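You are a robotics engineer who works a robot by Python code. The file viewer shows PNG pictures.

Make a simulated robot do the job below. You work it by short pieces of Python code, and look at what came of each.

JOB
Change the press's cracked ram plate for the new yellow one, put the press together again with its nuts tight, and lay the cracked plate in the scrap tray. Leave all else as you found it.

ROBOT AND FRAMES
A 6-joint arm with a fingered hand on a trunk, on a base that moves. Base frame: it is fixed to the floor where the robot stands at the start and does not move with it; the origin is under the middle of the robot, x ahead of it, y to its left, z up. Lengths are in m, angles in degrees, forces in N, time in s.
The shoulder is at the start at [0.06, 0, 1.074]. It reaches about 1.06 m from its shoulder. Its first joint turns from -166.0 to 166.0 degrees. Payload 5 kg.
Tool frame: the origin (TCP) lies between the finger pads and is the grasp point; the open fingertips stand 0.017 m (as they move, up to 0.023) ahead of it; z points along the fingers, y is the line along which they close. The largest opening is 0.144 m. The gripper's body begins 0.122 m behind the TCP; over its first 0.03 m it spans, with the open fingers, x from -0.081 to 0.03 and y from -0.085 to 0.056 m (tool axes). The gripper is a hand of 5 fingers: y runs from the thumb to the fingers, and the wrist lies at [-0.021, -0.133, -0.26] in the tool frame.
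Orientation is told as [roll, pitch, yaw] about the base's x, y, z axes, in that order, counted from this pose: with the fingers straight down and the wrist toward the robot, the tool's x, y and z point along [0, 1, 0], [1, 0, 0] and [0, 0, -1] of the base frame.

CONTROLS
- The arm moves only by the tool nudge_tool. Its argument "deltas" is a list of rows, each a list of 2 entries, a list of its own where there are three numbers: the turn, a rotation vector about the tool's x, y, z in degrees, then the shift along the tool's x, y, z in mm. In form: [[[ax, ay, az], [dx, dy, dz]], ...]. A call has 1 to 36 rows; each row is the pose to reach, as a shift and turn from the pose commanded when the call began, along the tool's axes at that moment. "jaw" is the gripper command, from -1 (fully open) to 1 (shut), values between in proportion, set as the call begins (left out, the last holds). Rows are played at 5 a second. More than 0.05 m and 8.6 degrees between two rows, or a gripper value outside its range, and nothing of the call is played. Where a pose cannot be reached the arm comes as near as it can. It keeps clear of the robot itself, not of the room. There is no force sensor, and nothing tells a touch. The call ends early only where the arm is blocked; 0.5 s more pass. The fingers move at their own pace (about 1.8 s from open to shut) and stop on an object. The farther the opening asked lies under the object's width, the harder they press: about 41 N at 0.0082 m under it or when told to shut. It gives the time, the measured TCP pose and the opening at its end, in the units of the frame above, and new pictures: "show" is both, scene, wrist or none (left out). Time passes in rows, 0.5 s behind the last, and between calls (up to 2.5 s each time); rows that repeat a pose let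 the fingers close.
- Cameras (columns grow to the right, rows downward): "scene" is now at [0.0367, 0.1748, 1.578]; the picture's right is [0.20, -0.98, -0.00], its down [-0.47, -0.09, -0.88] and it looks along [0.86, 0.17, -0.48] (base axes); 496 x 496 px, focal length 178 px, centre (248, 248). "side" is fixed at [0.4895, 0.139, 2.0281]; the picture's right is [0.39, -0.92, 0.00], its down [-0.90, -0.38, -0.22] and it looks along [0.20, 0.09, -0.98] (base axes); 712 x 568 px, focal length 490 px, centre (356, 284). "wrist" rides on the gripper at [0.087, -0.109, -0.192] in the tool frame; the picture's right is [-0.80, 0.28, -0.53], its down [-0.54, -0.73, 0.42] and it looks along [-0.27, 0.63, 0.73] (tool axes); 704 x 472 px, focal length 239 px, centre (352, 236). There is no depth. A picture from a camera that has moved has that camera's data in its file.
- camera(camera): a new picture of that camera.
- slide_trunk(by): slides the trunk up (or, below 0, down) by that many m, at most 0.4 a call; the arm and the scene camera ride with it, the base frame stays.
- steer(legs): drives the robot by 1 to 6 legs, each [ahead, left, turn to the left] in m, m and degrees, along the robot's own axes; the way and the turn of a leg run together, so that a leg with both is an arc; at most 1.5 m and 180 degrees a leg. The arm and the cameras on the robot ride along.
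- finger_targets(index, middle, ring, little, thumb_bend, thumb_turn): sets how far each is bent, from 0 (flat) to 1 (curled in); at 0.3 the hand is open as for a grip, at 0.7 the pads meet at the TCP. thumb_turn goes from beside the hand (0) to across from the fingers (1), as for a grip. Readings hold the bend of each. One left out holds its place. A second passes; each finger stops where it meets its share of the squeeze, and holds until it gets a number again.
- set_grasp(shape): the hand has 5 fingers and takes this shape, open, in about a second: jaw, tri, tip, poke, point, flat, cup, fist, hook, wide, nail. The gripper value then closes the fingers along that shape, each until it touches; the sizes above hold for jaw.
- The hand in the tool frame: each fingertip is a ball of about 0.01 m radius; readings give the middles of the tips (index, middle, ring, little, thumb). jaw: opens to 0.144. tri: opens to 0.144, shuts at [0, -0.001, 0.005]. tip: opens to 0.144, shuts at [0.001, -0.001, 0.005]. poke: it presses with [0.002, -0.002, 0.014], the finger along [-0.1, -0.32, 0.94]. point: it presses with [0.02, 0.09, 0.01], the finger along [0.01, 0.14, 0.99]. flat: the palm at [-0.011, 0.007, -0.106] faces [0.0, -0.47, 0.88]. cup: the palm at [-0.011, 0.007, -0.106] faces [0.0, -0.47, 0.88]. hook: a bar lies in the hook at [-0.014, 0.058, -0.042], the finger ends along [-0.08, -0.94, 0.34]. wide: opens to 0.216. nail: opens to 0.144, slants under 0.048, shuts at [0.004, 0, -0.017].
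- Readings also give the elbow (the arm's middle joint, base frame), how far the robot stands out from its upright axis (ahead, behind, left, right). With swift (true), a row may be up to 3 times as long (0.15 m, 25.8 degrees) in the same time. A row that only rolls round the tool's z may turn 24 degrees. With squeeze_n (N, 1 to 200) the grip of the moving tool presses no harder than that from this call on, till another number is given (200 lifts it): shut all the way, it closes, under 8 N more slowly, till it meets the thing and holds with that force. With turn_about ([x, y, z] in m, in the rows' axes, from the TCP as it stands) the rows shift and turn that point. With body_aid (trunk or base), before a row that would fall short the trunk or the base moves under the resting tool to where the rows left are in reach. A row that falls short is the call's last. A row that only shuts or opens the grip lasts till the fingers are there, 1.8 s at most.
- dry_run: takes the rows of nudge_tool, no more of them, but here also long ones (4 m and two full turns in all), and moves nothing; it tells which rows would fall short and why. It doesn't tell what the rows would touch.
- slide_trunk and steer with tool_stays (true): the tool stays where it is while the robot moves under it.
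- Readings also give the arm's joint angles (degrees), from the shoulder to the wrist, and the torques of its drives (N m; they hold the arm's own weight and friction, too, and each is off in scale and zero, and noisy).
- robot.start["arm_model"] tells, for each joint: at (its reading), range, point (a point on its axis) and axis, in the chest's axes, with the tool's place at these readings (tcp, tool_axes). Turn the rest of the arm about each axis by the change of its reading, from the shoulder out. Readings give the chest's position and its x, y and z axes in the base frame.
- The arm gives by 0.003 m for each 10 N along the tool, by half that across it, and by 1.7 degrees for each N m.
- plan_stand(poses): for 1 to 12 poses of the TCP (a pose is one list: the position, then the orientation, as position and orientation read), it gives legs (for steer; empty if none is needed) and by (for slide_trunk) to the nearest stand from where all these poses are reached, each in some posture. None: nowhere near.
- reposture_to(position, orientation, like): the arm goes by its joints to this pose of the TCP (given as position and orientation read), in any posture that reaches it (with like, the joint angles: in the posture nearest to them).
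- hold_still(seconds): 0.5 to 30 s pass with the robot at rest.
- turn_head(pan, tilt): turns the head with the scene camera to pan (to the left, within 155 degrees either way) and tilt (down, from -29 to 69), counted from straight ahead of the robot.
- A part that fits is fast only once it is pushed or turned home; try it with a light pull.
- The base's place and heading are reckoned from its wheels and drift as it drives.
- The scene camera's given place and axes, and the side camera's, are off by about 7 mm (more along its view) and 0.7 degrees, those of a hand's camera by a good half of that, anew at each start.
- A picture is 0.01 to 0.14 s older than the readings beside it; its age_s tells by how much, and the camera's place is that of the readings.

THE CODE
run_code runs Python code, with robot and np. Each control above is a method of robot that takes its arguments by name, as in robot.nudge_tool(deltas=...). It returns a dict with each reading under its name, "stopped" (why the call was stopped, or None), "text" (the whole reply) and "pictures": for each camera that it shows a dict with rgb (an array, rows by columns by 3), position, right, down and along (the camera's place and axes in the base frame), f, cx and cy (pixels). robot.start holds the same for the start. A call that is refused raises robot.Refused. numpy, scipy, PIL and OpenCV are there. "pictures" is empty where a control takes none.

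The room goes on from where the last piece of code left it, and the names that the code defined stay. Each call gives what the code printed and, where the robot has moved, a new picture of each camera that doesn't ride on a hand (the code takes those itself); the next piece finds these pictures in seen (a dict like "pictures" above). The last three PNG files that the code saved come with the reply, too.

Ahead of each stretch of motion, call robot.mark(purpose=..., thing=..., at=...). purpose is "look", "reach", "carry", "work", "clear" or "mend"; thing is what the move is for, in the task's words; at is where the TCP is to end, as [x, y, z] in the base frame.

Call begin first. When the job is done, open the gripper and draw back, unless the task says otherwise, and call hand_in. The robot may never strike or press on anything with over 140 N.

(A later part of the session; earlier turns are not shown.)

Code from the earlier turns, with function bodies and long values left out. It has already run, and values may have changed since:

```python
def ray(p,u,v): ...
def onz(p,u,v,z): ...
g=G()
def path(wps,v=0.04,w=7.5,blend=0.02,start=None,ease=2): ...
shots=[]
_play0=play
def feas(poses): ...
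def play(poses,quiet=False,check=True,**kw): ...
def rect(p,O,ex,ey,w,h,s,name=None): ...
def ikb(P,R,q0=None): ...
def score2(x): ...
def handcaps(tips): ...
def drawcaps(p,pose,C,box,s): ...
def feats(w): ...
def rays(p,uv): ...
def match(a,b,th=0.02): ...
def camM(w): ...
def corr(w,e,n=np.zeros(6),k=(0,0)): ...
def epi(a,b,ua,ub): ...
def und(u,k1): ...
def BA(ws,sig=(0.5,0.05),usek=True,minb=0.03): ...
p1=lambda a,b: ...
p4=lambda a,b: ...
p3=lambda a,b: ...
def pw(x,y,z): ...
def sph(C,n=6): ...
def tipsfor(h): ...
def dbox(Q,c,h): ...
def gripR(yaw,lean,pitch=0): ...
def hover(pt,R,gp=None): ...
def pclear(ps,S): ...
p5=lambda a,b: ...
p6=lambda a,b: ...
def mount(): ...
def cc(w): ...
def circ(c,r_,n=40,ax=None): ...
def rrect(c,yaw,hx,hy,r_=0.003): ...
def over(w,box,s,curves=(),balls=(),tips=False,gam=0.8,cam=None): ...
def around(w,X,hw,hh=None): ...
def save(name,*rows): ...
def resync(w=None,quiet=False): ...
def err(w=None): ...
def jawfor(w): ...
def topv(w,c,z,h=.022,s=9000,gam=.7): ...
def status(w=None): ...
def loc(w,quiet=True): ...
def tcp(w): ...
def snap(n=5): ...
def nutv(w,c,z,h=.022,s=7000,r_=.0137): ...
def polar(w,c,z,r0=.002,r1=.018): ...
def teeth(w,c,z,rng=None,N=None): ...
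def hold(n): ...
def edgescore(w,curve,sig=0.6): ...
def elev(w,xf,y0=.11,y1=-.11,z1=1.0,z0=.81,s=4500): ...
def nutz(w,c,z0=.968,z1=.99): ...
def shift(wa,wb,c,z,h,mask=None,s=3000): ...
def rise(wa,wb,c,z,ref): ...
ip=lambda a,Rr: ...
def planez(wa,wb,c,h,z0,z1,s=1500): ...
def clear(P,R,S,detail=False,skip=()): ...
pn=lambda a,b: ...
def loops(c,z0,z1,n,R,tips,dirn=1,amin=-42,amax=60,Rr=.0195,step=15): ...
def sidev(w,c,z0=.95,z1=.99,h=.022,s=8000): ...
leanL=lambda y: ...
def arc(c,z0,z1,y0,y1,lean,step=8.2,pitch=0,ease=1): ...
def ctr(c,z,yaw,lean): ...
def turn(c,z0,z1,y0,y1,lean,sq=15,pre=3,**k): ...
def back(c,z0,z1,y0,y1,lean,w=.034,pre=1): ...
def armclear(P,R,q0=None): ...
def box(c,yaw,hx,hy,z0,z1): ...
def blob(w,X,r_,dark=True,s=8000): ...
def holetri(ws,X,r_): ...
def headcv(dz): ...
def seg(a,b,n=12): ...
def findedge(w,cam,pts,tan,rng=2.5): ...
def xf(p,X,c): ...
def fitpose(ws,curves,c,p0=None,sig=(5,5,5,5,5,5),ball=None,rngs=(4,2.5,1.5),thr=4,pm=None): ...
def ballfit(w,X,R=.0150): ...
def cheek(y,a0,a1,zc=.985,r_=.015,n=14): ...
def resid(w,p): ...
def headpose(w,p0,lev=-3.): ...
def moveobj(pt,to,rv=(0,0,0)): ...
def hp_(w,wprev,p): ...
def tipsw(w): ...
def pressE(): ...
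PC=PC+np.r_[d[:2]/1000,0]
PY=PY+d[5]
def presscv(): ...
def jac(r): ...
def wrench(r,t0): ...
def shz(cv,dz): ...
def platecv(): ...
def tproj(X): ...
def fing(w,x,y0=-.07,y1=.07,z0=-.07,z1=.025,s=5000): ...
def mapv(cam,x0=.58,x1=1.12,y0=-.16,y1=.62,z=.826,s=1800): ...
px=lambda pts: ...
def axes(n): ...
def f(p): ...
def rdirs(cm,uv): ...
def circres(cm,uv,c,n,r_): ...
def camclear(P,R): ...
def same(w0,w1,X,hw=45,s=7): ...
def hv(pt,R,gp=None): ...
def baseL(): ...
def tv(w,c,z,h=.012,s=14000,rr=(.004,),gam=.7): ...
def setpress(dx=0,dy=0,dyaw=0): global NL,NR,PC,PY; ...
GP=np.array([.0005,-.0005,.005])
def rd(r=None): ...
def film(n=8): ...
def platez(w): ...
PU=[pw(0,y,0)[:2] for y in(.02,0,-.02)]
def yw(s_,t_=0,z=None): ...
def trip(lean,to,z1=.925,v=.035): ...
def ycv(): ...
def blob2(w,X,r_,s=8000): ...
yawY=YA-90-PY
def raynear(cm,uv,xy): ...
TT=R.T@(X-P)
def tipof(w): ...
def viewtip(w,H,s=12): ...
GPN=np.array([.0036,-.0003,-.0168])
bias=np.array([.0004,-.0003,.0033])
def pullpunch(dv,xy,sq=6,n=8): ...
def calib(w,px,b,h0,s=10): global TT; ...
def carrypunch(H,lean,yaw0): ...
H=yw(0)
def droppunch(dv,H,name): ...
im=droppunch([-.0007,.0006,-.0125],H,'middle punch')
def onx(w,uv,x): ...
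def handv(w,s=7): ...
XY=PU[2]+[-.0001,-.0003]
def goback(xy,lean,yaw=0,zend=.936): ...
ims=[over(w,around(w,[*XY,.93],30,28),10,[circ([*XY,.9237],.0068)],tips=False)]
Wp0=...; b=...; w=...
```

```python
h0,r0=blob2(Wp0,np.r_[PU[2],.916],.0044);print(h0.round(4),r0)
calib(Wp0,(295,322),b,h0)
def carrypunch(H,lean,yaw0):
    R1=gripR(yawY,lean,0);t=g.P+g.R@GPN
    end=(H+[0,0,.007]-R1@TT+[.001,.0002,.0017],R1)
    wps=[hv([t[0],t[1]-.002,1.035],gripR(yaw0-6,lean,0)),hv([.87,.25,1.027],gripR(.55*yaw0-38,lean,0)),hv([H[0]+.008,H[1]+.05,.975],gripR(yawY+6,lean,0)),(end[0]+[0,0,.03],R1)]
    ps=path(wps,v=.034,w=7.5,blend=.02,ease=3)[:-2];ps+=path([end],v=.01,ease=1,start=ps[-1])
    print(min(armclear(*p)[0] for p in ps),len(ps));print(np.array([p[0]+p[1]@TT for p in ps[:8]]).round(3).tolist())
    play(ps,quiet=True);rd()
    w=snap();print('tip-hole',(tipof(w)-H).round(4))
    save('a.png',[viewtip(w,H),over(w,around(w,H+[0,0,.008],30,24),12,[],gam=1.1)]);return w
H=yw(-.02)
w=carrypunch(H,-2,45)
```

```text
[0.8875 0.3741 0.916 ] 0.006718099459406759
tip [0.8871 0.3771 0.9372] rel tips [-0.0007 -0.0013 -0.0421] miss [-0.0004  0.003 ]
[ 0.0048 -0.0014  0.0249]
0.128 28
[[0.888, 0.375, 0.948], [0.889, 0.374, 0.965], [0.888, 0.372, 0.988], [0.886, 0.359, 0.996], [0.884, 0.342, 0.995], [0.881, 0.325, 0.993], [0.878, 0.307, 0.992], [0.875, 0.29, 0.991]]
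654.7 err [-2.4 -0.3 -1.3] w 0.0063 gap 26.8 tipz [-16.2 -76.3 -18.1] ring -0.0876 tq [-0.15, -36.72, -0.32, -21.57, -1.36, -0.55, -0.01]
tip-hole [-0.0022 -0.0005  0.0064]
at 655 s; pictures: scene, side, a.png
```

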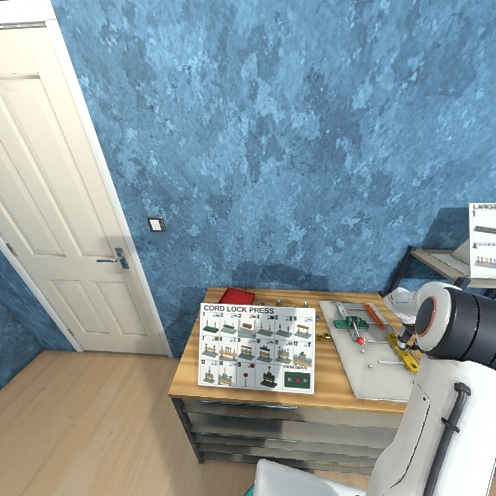

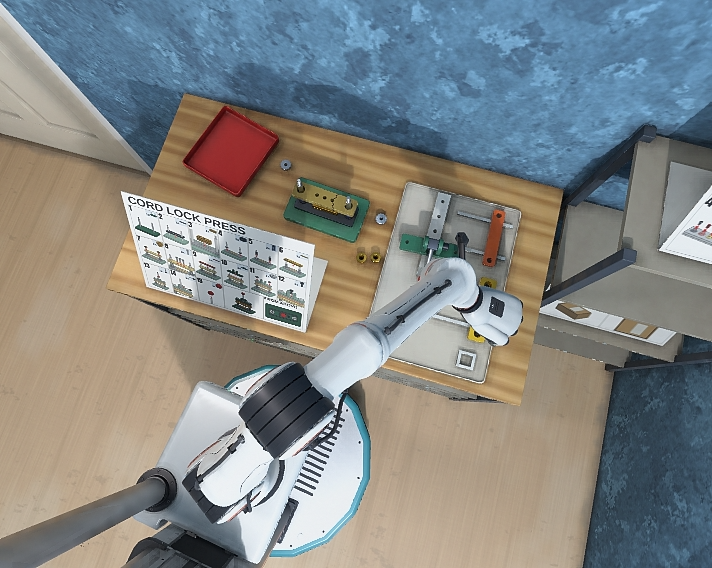

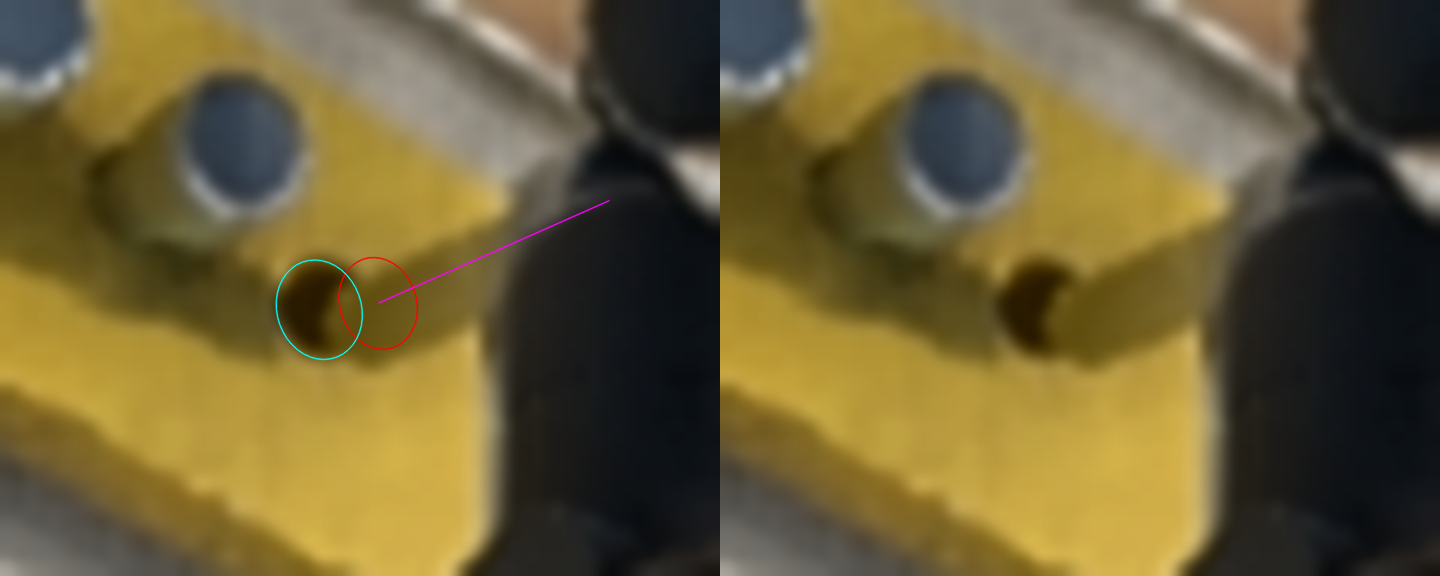

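```python
import inspect
w=snap();H=yw(-.02);print(H,tipof(w)-H,TT,g.P,err(w))
save('a.png',[viewtip(w,H),over(w,around(w,H+[0,0,.008],30,24),12,[],gam=1.1)])
```

```text
[ 0.7775 -0.0639  0.848 ] [-0.0023 -0.0005  0.0063] [ 0.0048 -0.0014  0.0249] [ 0.7749 -0.0656  0.8818] (array([-3.23, -0.62, -2.35]), array([-0.17,  0.13,  0.  ]))
at 655 s; pictures: a.png
```

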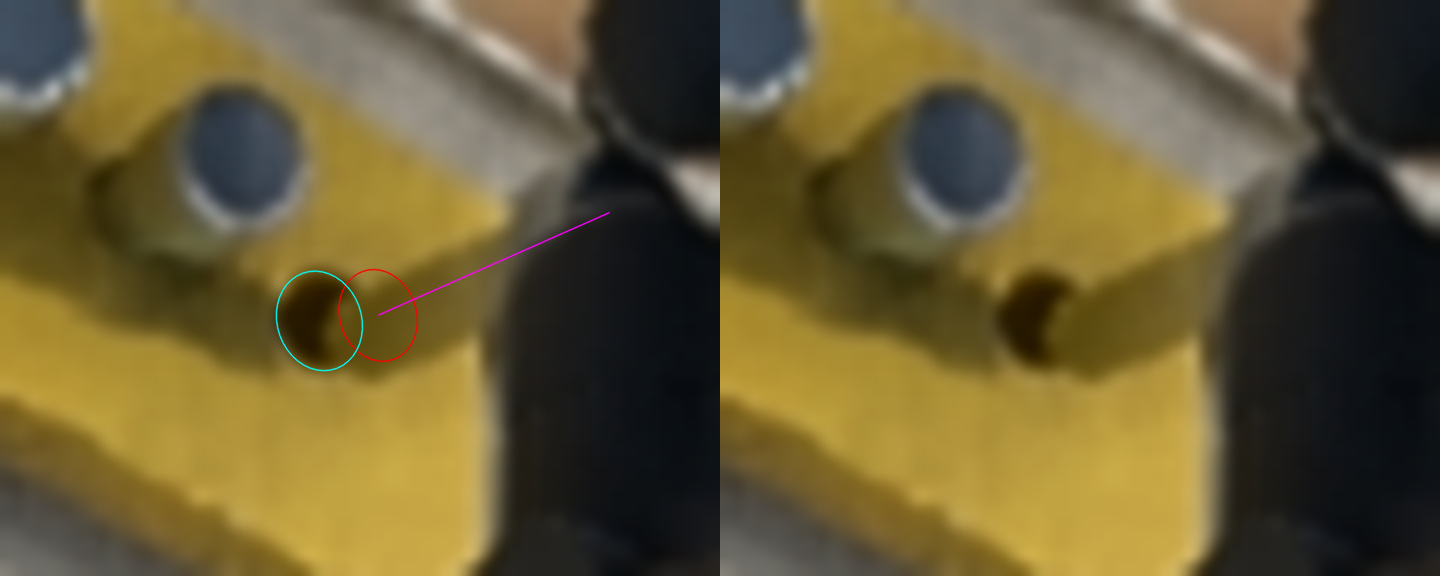

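```python
c=cc(w);box=around(w,H+[0,0,.008],30,24)
def px(box,s,u,v): return ((u+.5)/s-.5+box[0],(v+.5)/s-.5+box[1])
for dz in (.002,.004,.0063,.008):
    print(dz,((onz(c,*px(box,12,367,332),H[2]+dz)-H)*1000).round(1))
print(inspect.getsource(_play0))
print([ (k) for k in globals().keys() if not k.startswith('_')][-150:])
```

```text
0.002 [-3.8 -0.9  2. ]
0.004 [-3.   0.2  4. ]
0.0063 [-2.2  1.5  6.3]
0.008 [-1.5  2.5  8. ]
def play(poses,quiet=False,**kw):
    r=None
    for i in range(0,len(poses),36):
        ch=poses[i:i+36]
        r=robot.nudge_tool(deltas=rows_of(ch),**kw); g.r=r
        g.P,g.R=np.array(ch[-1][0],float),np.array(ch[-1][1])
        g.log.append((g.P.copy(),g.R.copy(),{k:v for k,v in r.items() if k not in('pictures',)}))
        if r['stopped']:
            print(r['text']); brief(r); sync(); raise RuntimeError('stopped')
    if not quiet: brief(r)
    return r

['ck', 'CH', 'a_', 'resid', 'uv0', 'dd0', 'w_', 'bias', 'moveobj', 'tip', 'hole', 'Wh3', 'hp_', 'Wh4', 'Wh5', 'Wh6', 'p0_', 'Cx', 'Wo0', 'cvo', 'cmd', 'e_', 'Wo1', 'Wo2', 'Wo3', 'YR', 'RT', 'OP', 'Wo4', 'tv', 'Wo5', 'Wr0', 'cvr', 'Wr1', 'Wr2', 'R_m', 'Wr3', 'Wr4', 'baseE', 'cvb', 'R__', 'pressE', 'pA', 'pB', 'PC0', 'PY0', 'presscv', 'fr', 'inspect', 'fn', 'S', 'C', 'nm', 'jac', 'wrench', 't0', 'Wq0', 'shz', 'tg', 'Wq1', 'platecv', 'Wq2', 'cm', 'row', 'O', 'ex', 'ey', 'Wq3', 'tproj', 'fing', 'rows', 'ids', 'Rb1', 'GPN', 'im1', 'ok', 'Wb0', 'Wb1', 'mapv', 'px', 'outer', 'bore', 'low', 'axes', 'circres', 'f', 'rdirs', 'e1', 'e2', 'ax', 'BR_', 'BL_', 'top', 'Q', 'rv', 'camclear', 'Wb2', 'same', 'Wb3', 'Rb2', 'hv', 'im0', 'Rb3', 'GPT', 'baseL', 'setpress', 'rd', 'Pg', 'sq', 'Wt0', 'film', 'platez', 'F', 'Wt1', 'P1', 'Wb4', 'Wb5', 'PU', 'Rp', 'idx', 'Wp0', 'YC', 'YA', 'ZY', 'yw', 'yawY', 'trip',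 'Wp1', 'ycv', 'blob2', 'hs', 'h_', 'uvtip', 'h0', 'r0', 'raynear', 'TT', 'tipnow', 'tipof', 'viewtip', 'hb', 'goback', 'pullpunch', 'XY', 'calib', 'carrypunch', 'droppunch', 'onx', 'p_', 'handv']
at 655 s; pictures: none, as the robot has not moved
```

```python
robot.mark(purpose='carry',thing='right punch',at=[.7775,-.0664,.868])
play(path([(g.P+[.0026,-.0008,-.003],g.R)],v=.003,ease=1),quiet=True);rd()
w=snap();print('tip-hole',(tipof(w)-H).round(4),err(w))
save('a.png',[viewtip(w,H),over(w,around(w,H+[0,0,.008],30,24),12,[],gam=1.1)])
```

```text
655.7 err [-1.1 -1.3 -0.6] w 0.0063 gap 26.8 tipz [-16.2 -76.3 -18.1] ring -0.0876 tq [0.2, -36.32, -0.73, -21.12, -1.35, -0.47, 0.07]
tip-hole [ 0.0015 -0.0015  0.0039] (array([-2.07, -0.8 , -1.77]), array([-0.24,  0.16, -0.06]))
at 656 s; pictures: scene, side, a.png
```

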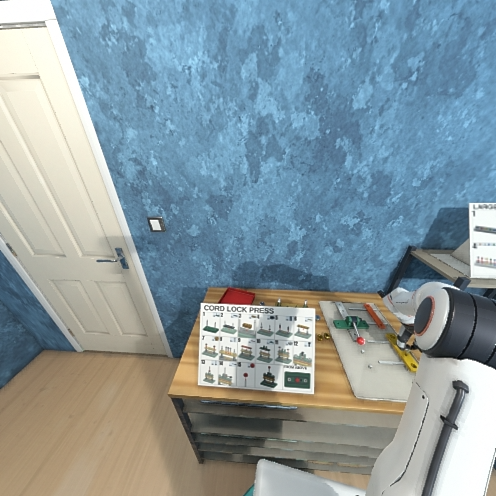

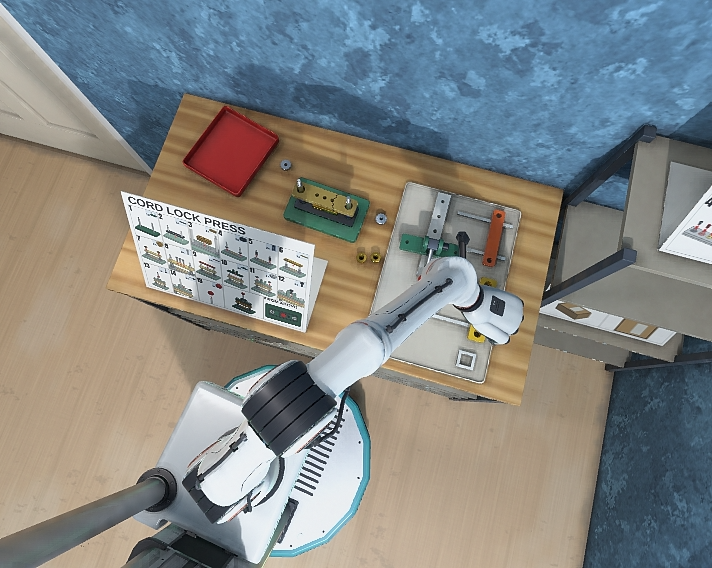

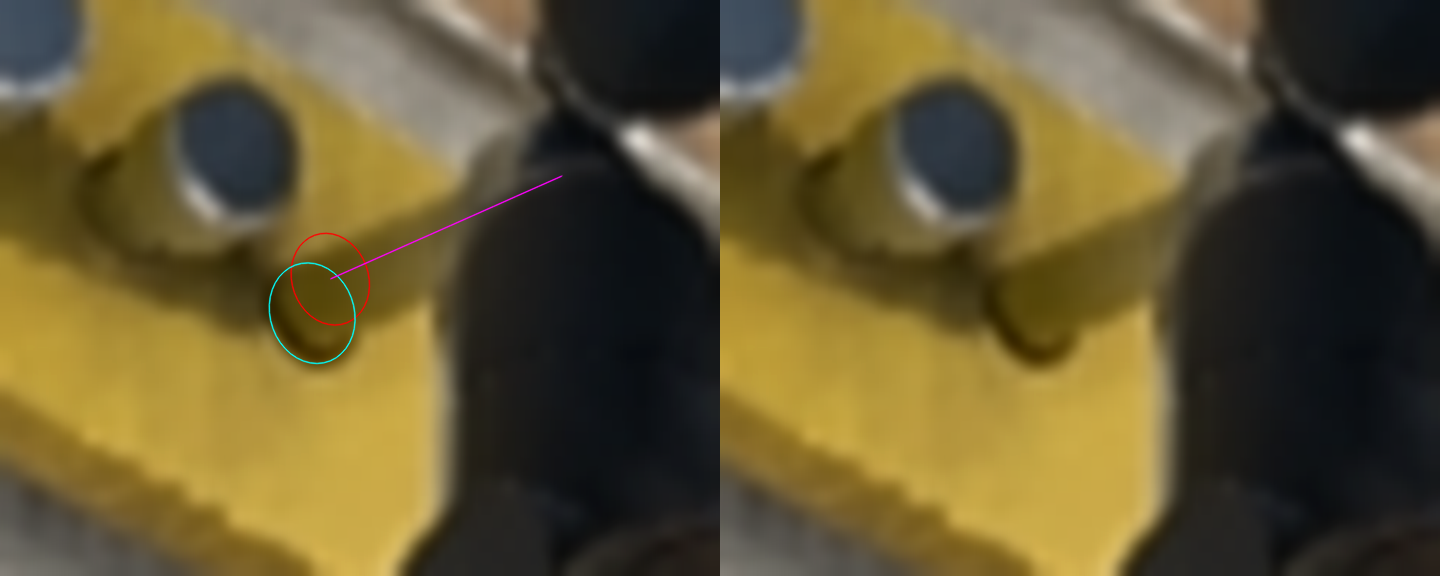

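```python
c=cc(w);box=around(w,H+[0,0,.008],30,24)
for dz in (.001,.002,.003,.004):
    print(dz,((onz(c,*px(box,12,320,298),H[2]+dz)-H)*1000).round(1))
play(path([(g.P+[-.0006,.0003,-.002],g.R),(g.P+[-.0008,.0003,-.009],g.R)],v=.003,blend=.001,ease=1),quiet=True);rd()
w=snap();print('tip-hole',(tipof(w)-H).round(4),err(w))
save('a.png',[viewtip(w,H),over(w,around(w,H+[0,0,.008],30,24),12,[],gam=1.1)])
```

```text
0.001 [ 0.4 -1.   1. ]
0.002 [ 0.7 -0.5  2. ]
0.003 [1.1 0.1 3. ]
0.004 [1.5 0.6 4. ]
657.1 err [ 0.2 -1.9 -1. ] w 0.0063 gap 26.8 tipz [-16.2 -76.3 -18.1] ring -0.0876 tq [-0.04, -35.25, -0.11, -21.37, -1.24, -0.31, -0.03]
tip-hole [ 0.0032 -0.0008 -0.0046] (array([ 0.43, -0.43, -1.24]), array([-0.19,  0.15, -0.01]))
at 657 s; pictures: scene, side, a.png
```

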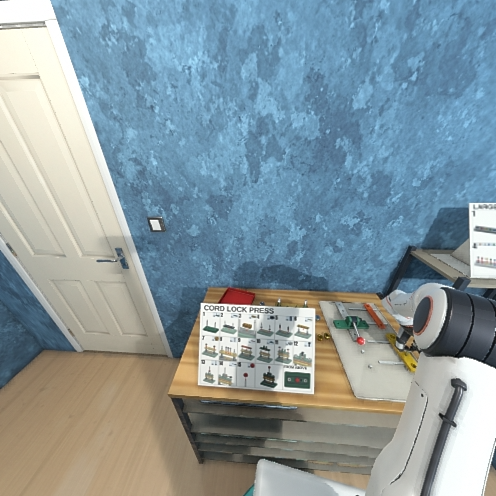

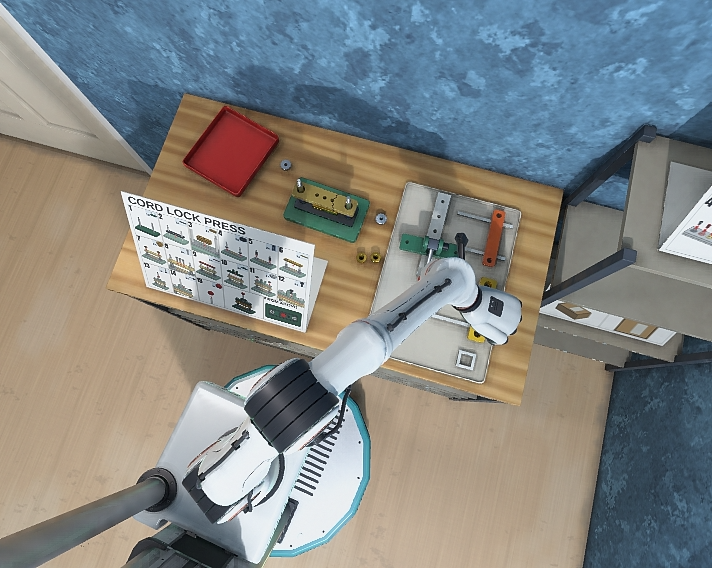

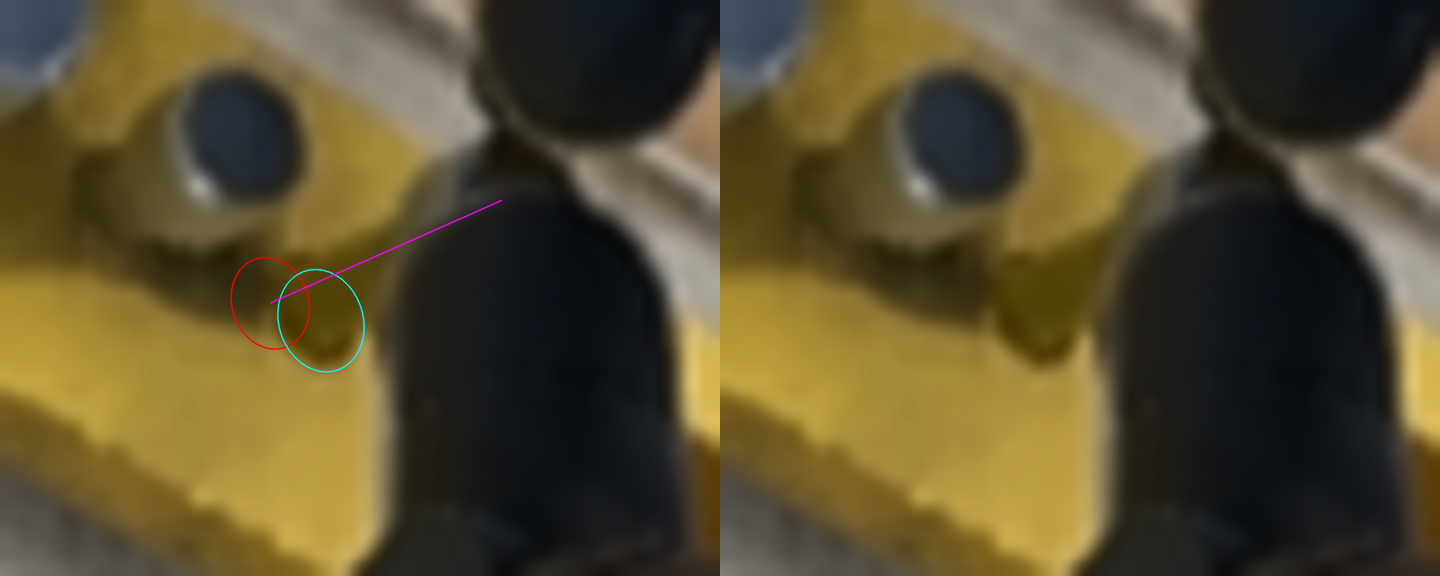

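```python
box=around(shots[-1],H+[0,0,.012],26,22)
ims=[over(s_,box,10,[circ(H,.0044)],gam=.6) for s_ in shots[-3:]]
ims2=[over(s_,box,10,[],gam=.45) for s_ in shots[-3:]]
save('a.png',ims,ims2)
```

```text
at 657 s; pictures: a.png
```

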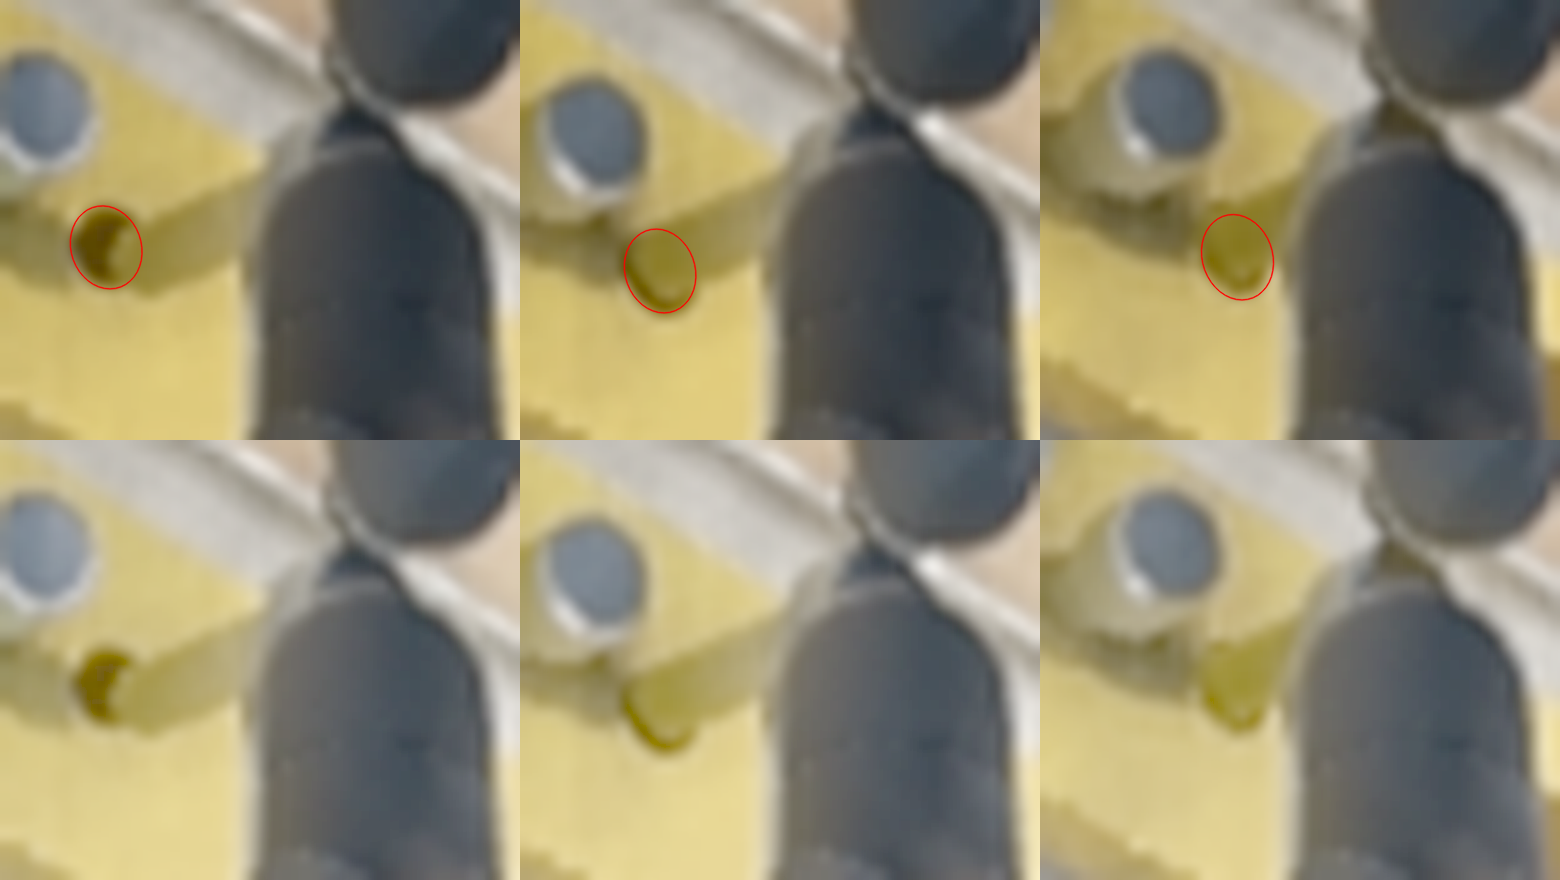

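```python
im=droppunch([-.0022,.0002,-.010],H,'right punch')
save('a.png',im,over(shots[-1],(0,0,704,472),1.5,[]))
```

```text
658.2 err [-2.1 -0.8 -2.9] w 0.0064 gap 26.8 tipz [-16.2 -76.3 -18.1] ring -0.0876 tq [0.66, -36.16, -0.19, -20.46, -1.21, -0.39, 0.03]
660.9 err [-1.   0.2 -1.7] w 0.0196 gap 40.6 tipz [-15.5 -68.3 -17.8] ring -0.0785 tq [0.9, -34.74, -0.61, -21.63, -1.33, -0.64, -0.01]
at 661 s; pictures: scene, side, a.png
```

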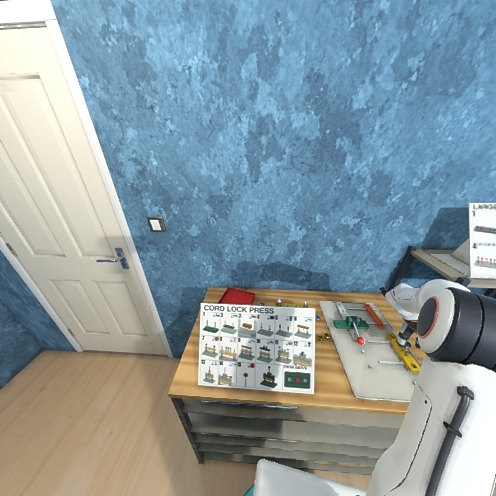

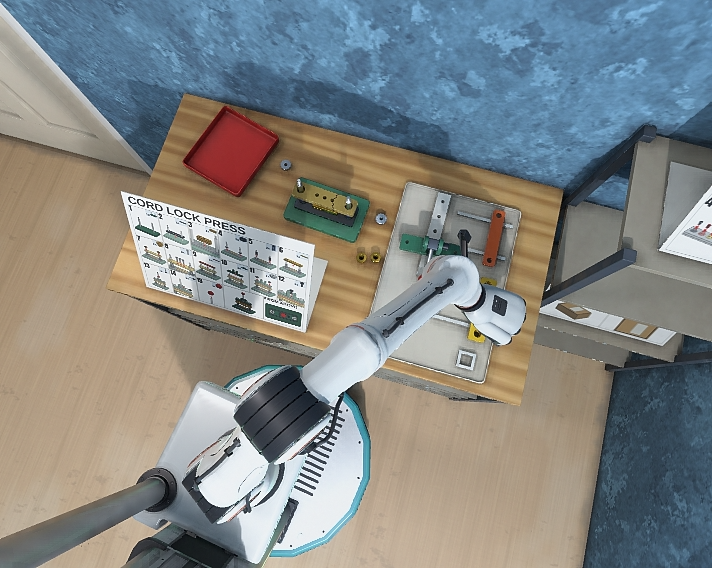

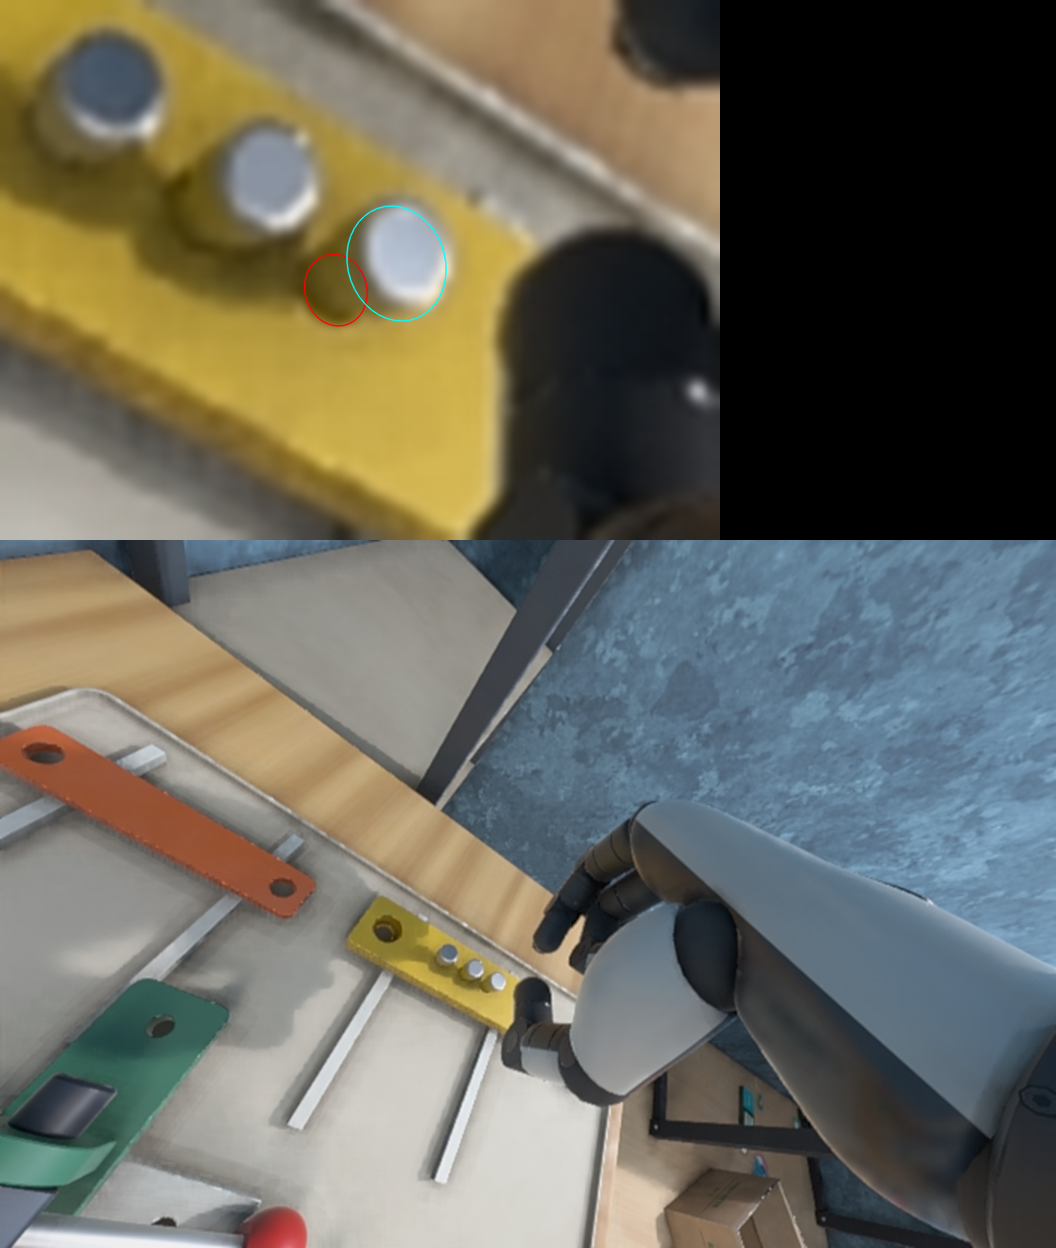

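```python
print(GP,bias,PC,PY)
Rq=gripR(0,-10,0)
wps=[hv([.815,-.02,.965],gripR(yawY+8,-3,0),GP),hv([.865,.22,1.003],gripR(-40,-7,0),GP),hv([PC[0],PC[1]-.003,1.003],Rq,GP),hv([*PC[:2],.96],Rq,GP)]
ps=path(wps,v=.04,w=8,blend=.015,ease=2)
print(min(armclear(*p)[0] for p in ps),min(camclear(*p) for p in ps),len(ps))
print(armclear(*hv([*PC[:2],.906],Rq,GP)),camclear(*hv([*PC[:2],.906],Rq,GP)))
for P_,R_,r_ in g.log:
    if r_['shape']=='tri' and abs(P_[1]-.4)<.02 and P_[2]<.93: print(r_['clock'],P_.round(4),((np.array(r_['position'])-P_)*1000).round(1),r_['width'],np.array(r_['fingertips']).round(3).tolist(),r_['joint torques'])
```

```text
[ 0.0005 -0.0005  0.005 ] [ 0.0004 -0.0003  0.0033] [0.8864 0.3972 0.    ] 3.19766649021839
0.092 0.089 17
(0.041, array([-12.9377,  20.9743,   0.    , 106.139 , -46.2009,  24.9598,  33.1739]), np.float64(0.0)) 0.07
405.3 [0.8901 0.3976 0.9105] [ 1.   0.2 -0.1] 0.0571 [[0.012, 0.039, 0.006], [-0.012, 0.039, 0.006], [-0.035, -0.01, -0.08], [-0.05, -0.012, -0.088], [0.001, -0.04, 0.004]] [0.21, -33.3, -0.16, -24.07, 0.11, -2.15, -0.07]
406.7 [0.8895 0.3984 0.9099] [2.  0.1 3.4] 0.0329 [[0.013, 0.025, 0.006], [-0.011, 0.026, 0.006], [-0.035, -0.01, -0.08], [-0.052, -0.012, -0.088], [0.0, -0.03, 0.005]] [-0.09, -30.97, -0.38, -19.05, 0.04, -1.39, -0.04]
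407.6 [0.8895 0.3984 0.9209] [11.3  1.7  6.5] 0.0059 [[0.012, 0.002, -0.0], [-0.015, -0.002, -0.003], [-0.036, -0.009, -0.091], [-0.053, -0.008, -0.098], [0.001, 0.018, -0.011]] [2.24, -28.88, -0.57, -13.77, -0.16, 0.52, -0.12]
425.0 [0.8904 0.3986 0.906 ] [-0.  -2.4  2.2] 0.056 [[0.012, 0.036, 0.005], [-0.013, 0.038, 0.004], [-0.036, -0.01, -0.079], [-0.052, -0.012, -0.088], [0.0, -0.038, 0.003]] [0.44, -31.32, -0.33, -21.18, 0.15, -2.01, 0.01]
426.9 [0.8901 0.4004 0.9036] [-0.7  0.1 22.1] 0.0278 [[0.01, 0.011, 0.0], [-0.013, 0.012, -0.001], [-0.035, -0.01, -0.091], [-0.053, -0.009, -0.098], [0.001, -0.005, -0.004]] [0.73, -0.71, -0.62, -4.39, -0.2, -0.59, -0.6]
437.6 [0.8869 0.3979 0.91  ] [-1.4  0.3  1.2] 0.0549 [[0.014, 0.038, 0.006], [-0.013, 0.04, 0.004], [-0.035, -0.01, -0.079], [-0.052, -0.012, -0.088], [0.0, -0.04, 0.006]] [0.25, -32.74, -0.64, -23.0, 0.0, -2.02, -0.06]
439.5 [0.8874 0.3981 0.9101] [-0.3 -0.   9.6] 0.0388 [[0.011, 0.029, 0.005], [-0.012, 0.029, 0.005], [-0.035, -0.008, -0.088], [-0.052, -0.01, -0.096], [0.001, -0.029, 0.004]] [-0.19, -22.7, -0.13, -13.41, -0.01, -0.59, -0.16]
443.0 [0.8874 0.3981 0.9161] [-2.2 -0.5 -1.1] 0.0342 [[0.013, 0.029, 0.006], [-0.011, 0.028, 0.006], [-0.037, -0.009, -0.08], [-0.051, -0.012, -0.09], [0.0, -0.028, 0.004]] [0.48, -34.07, -0.96, -24.34, 0.13, -1.94, -0.02]
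444.5 [0.8873 0.399  0.9117] [-0.8 -0.6  1.4] 0.0342 [[0.012, 0.028, 0.005], [-0.011, 0.028, 0.006], [-0.036, -0.01, -0.08], [-0.052, -0.011, -0.09], [-0.0, -0.029, 0.004]] [0.68, -30.1, -0.42, -19.9, -0.35, -1.04, -0.03]
445.4 [0.8873 0.399  0.9112] [-1.  -0.3  1.4] 0.0312 [[0.013, 0.026, 0.005], [-0.012, 0.026, 0.005], [-0.036, -0.008, -0.088], [-0.05, -0.009, -0.097], [0.0, -0.025, 0.004]] [0.5, -33.51, -0.93, -23.37, -0.4, -1.53, 0.06]
446.8 [0.8873 0.399  0.9272] [-0.5  0.2  2.6] 0.0272 [[0.013, 0.025, 0.006], [-0.013, 0.023, 0.005], [-0.036, -0.01, -0.079], [-0.052, -0.012, -0.088], [0.0, -0.025, 0.004]] [0.49, -29.44, -0.77, -19.78, -0.34, -0.9, -0.03]
451.6 [0.8871 0.3992 0.9065] [-1.4  0.7 -0.1] 0.0501 [[0.012, 0.035, 0.006], [-0.013, 0.035, 0.006], [-0.036, -0.01, -0.079], [-0.051, -0.011, -0.088], [0.0, -0.036, 0.004]] [0.62, -34.45, -0.73, -22.28, -0.7, -1.24, 0.01]
453.1 [0.8874 0.3992 0.9071] [ 6.7  3.2 23.5] 0.0102 [[0.011, 0.004, -0.001], [-0.015, 0.0, -0.003], [-0.034, -0.01, -0.09], [-0.053, -0.009, -0.096], [0.001, 0.018, -0.011]] [-2.16, -28.02, -0.48, -19.82, 0.22, -1.16, -0.22]
527.2 [0.8875 0.4004 0.9136] [-0.7 -0.1 -3.3] 0.0446 [[0.014, 0.032, 0.005], [-0.012, 0.033, 0.004], [-0.036, -0.01, -0.079], [-0.052, -0.012, -0.089], [0.0, -0.034, 0.004]] [1.03, -34.58, -0.59, -23.54, -0.57, -1.49, 0.0]
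528.4 [0.8877 0.3999 0.9148] [-0.8 -0.  -2.6] 0.0357 [[0.013, 0.028, 0.005], [-0.012, 0.028, 0.005], [-0.036, -0.01, -0.088], [-0.051, -0.01, -0.095], [0.0, -0.026, 0.004]] [-0.05, -32.22, -0.25, -22.57, -0.45, -1.14, 0.08]
529.7 [0.8877 0.3999 0.9148] [-1.6  4.3 12.3] 0.0265 [[0.01, 0.021, 0.004], [-0.013, 0.018, 0.003], [-0.036, -0.006, -0.093], [-0.054, -0.008, -0.1], [0.0, -0.016, 0.002]] [4.37, -8.88, -0.69, -2.76, -0.39, 0.52, -0.48]
535.7 [0.8879 0.3995 0.9171] [-2.5 -2.6 -2. ] 0.0427 [[0.013, 0.032, 0.006], [-0.012, 0.031, 0.006], [-0.036, -0.01, -0.079], [-0.05, -0.012, -0.088], [0.0, -0.033, 0.004]] [0.82, -32.55, -0.47, -23.41, -0.26, -1.65, 0.06]
537.6 [0.8879 0.3995 0.9171] [-2.6 -2.6 -2.2] 0.0356 [[0.012, 0.029, 0.006], [-0.012, 0.029, 0.005], [-0.036, -0.007, -0.092], [-0.052, -0.009, -0.1], [0.0, -0.028, 0.004]] [0.98, -33.63, -0.22, -22.99, -0.24, -1.55, -0.06]
538.3 [0.8879 0.3995 0.9191] [-1.1  0.   7.7] 0.0334 [[0.012, 0.024, 0.005], [-0.012, 0.024, 0.004], [-0.036, -0.006, -0.092], [-0.053, -0.007, -0.099], [-0.0, -0.02, 0.002]] [1.19, -19.6, -0.65, -11.26, -0.16, -0.3, -0.09]
at 661 s; pictures: none, as the robot has not moved
```

```python
robot.mark(purpose='reach',thing='cracked ram plate',at=[.886,.397,.911])
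g.r=robot.set_grasp(shape='tri')
play(ps,jaw=jawfor(.052),squeeze_n=8,quiet=True);rd()
w=snap();status()
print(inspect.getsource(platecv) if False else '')
cvs=[rrect(pw(0,0,.916),PY,.020,.080)]+[circ(pw(0,s_,.916),.0044) for s_ in(-.02,0,.02)]+[circ(pw(0,s_,.916),.0095) for s_ in(-.062,.062)]+[circ(pw(0,s_,.966),.004) for s_ in(-.062,.062)]
save('a.png',over(w,around(w,pw(0,0,.916),130,90),5,cvs+baseL(),tips=True))
```

```text
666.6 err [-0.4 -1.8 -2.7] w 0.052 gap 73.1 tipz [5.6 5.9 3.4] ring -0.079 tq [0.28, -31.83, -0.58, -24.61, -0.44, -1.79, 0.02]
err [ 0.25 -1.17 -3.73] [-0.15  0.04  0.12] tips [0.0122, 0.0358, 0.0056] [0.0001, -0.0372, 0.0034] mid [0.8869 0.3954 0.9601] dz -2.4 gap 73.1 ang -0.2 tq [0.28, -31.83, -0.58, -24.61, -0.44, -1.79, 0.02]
at 667 s; pictures: scene, side, a.png
```

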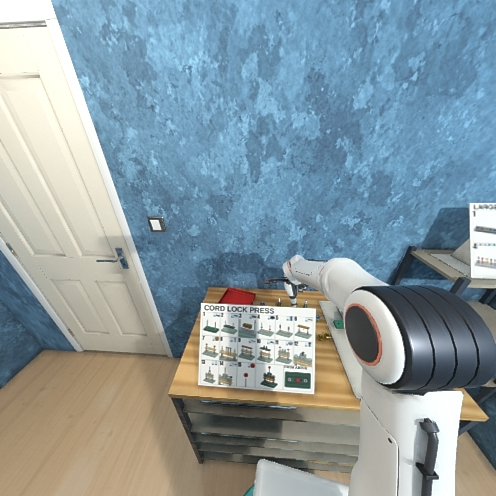

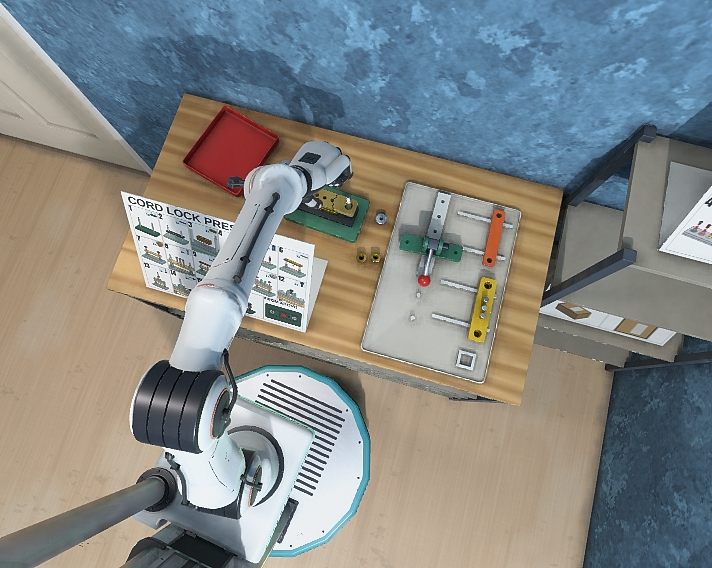

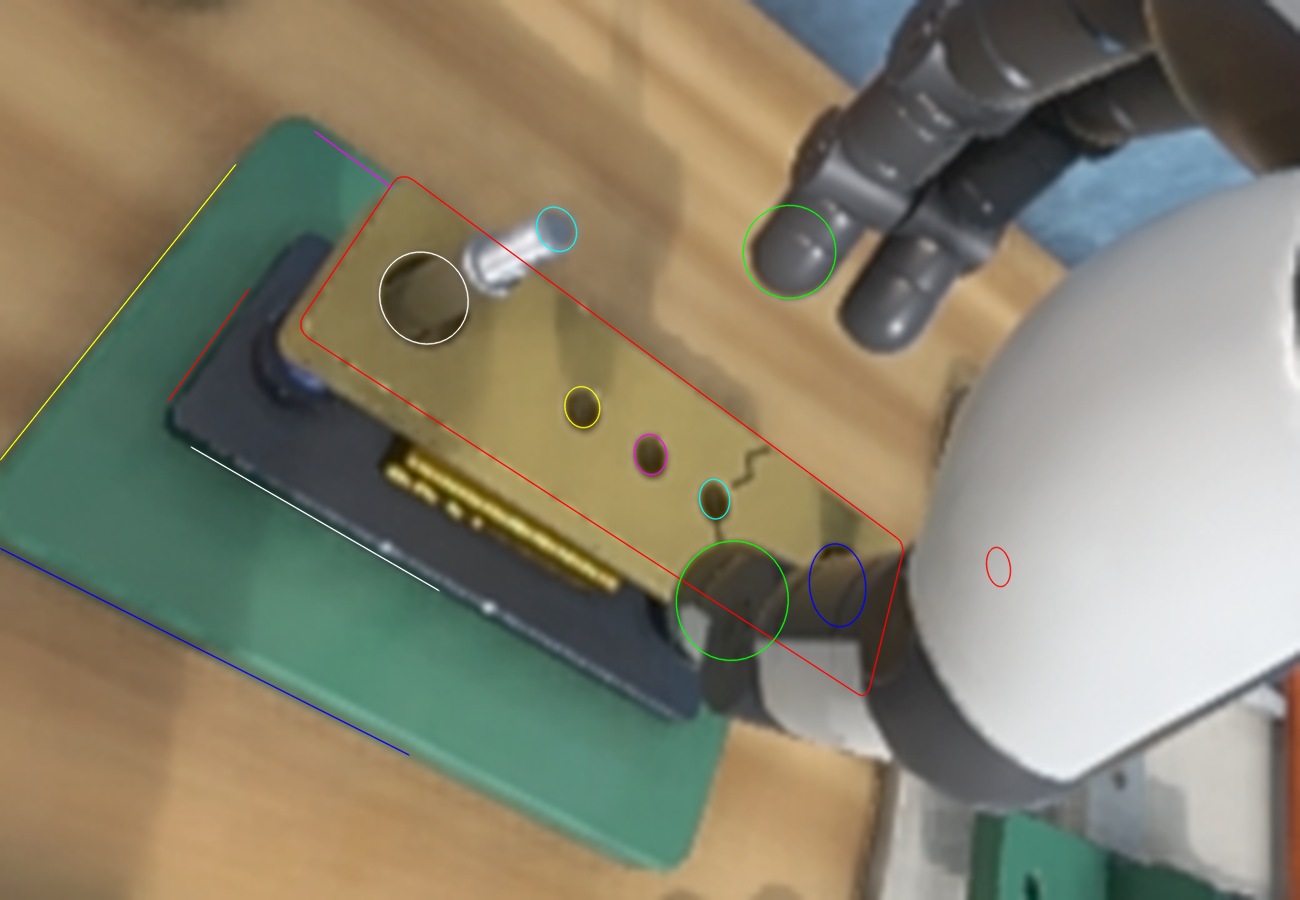

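```python
Wc0=w
tg=hv([PC[0]-.0004,PC[1]+.001,.9065],Rq,GP)
play(path([tg],v=.014,ease=2),jaw=jawfor(.046),quiet=True);rd()
w=snap();status()
save('a.png',over(w,around(w,pw(0,0,.916),130,90),5,cvs+baseL(),tips=True))
```

```text
668.4 err [-2.7 -1.8 -2.5] w 0.047 gap 66.8 tipz [5.  5.3 4.2] ring -0.079 tq [1.39, -34.37, -0.17, -23.81, -0.31, -1.3, 0.02]
err [-1.04 -0.46 -3.09] [-0.19  0.04  0.16] tips [0.012, 0.033, 0.005] [-0.0001, -0.0338, 0.0042] mid [0.8855 0.3969 0.9071] dz -1.0 gap 66.8 ang -0.0 tq [1.39, -34.37, -0.17, -23.81, -0.31, -1.3, 0.02]
at 668 s; pictures: scene, side, a.png
```

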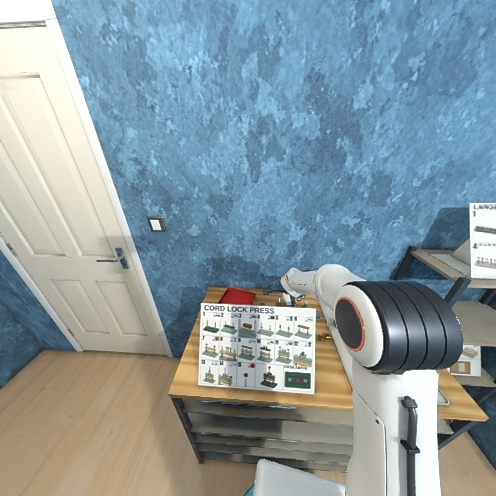

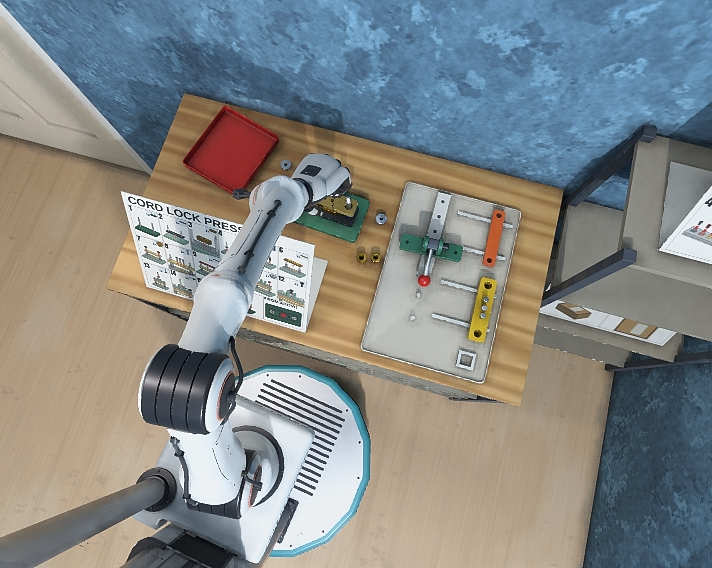

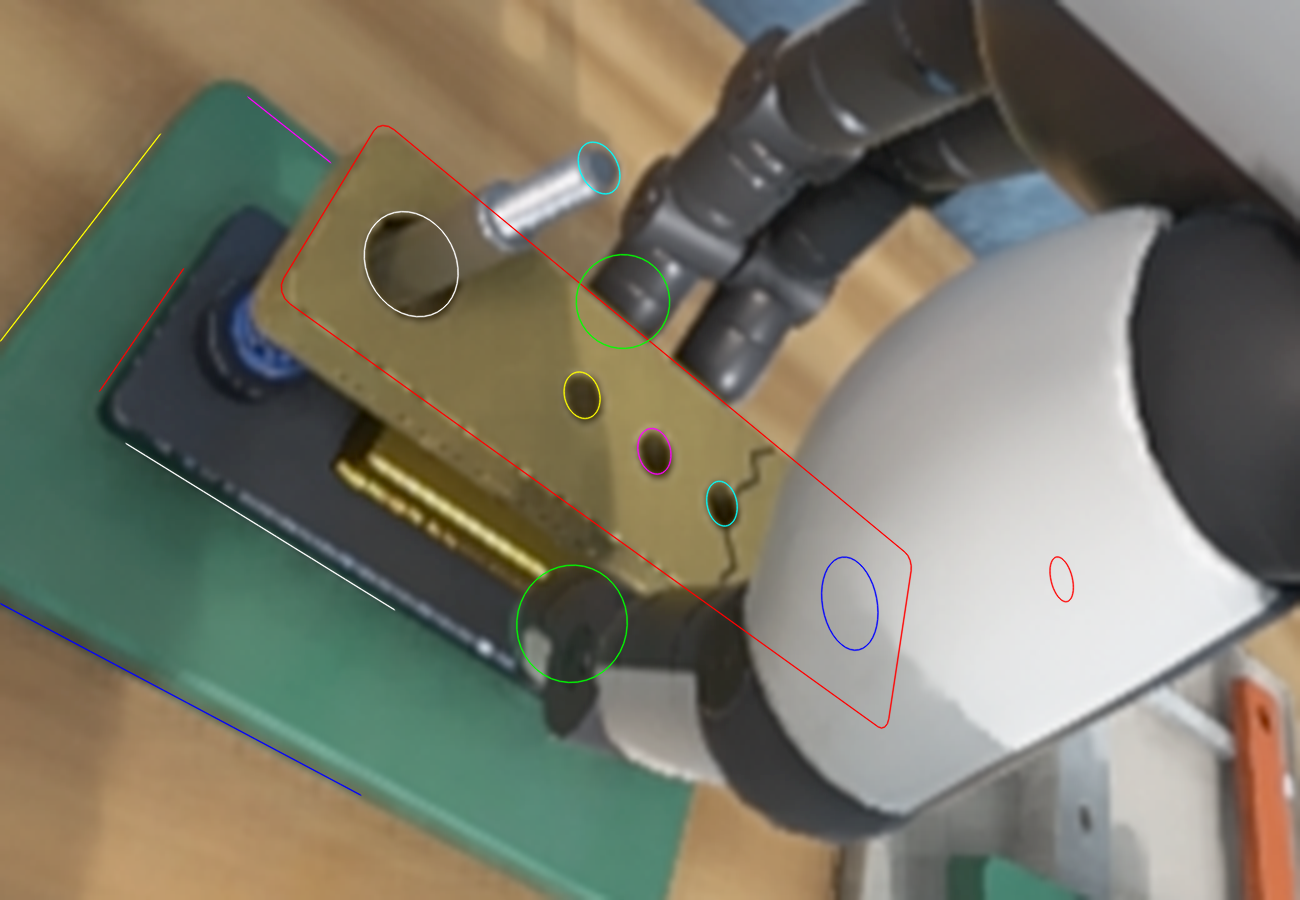

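```python
P0=g.P+[.0006,0,0]
play([(P0,g.R)]*6,jaw=jawfor(.030),squeeze_n=7.5,quiet=True);rd()
w=snap();status()
save('a.png',over(w,around(w,pw(0,0,.916),130,90),5,cvs+baseL(),tips=True))
```

```text
670.7 err [ 0.3 -1.  10.7] w 0.0362 gap 49.7 tipz [4.4 5.  2.1] ring -0.093 tq [1.87, -14.38, -0.11, -8.52, -0.03, -0.18, -0.03]
err [ 1.61  1.26 10.01] [ 0.18 -0.34 -0.02] tips [0.0121, 0.0276, 0.0044] [-0.0002, -0.0241, 0.0021] mid [0.8899 0.399  0.9215] dz -2.3 gap 49.8 ang -0.3 tq [1.87, -14.38, -0.11, -8.52, -0.03, -0.18, -0.03]
at 673 s; pictures: scene, side, a.png
```

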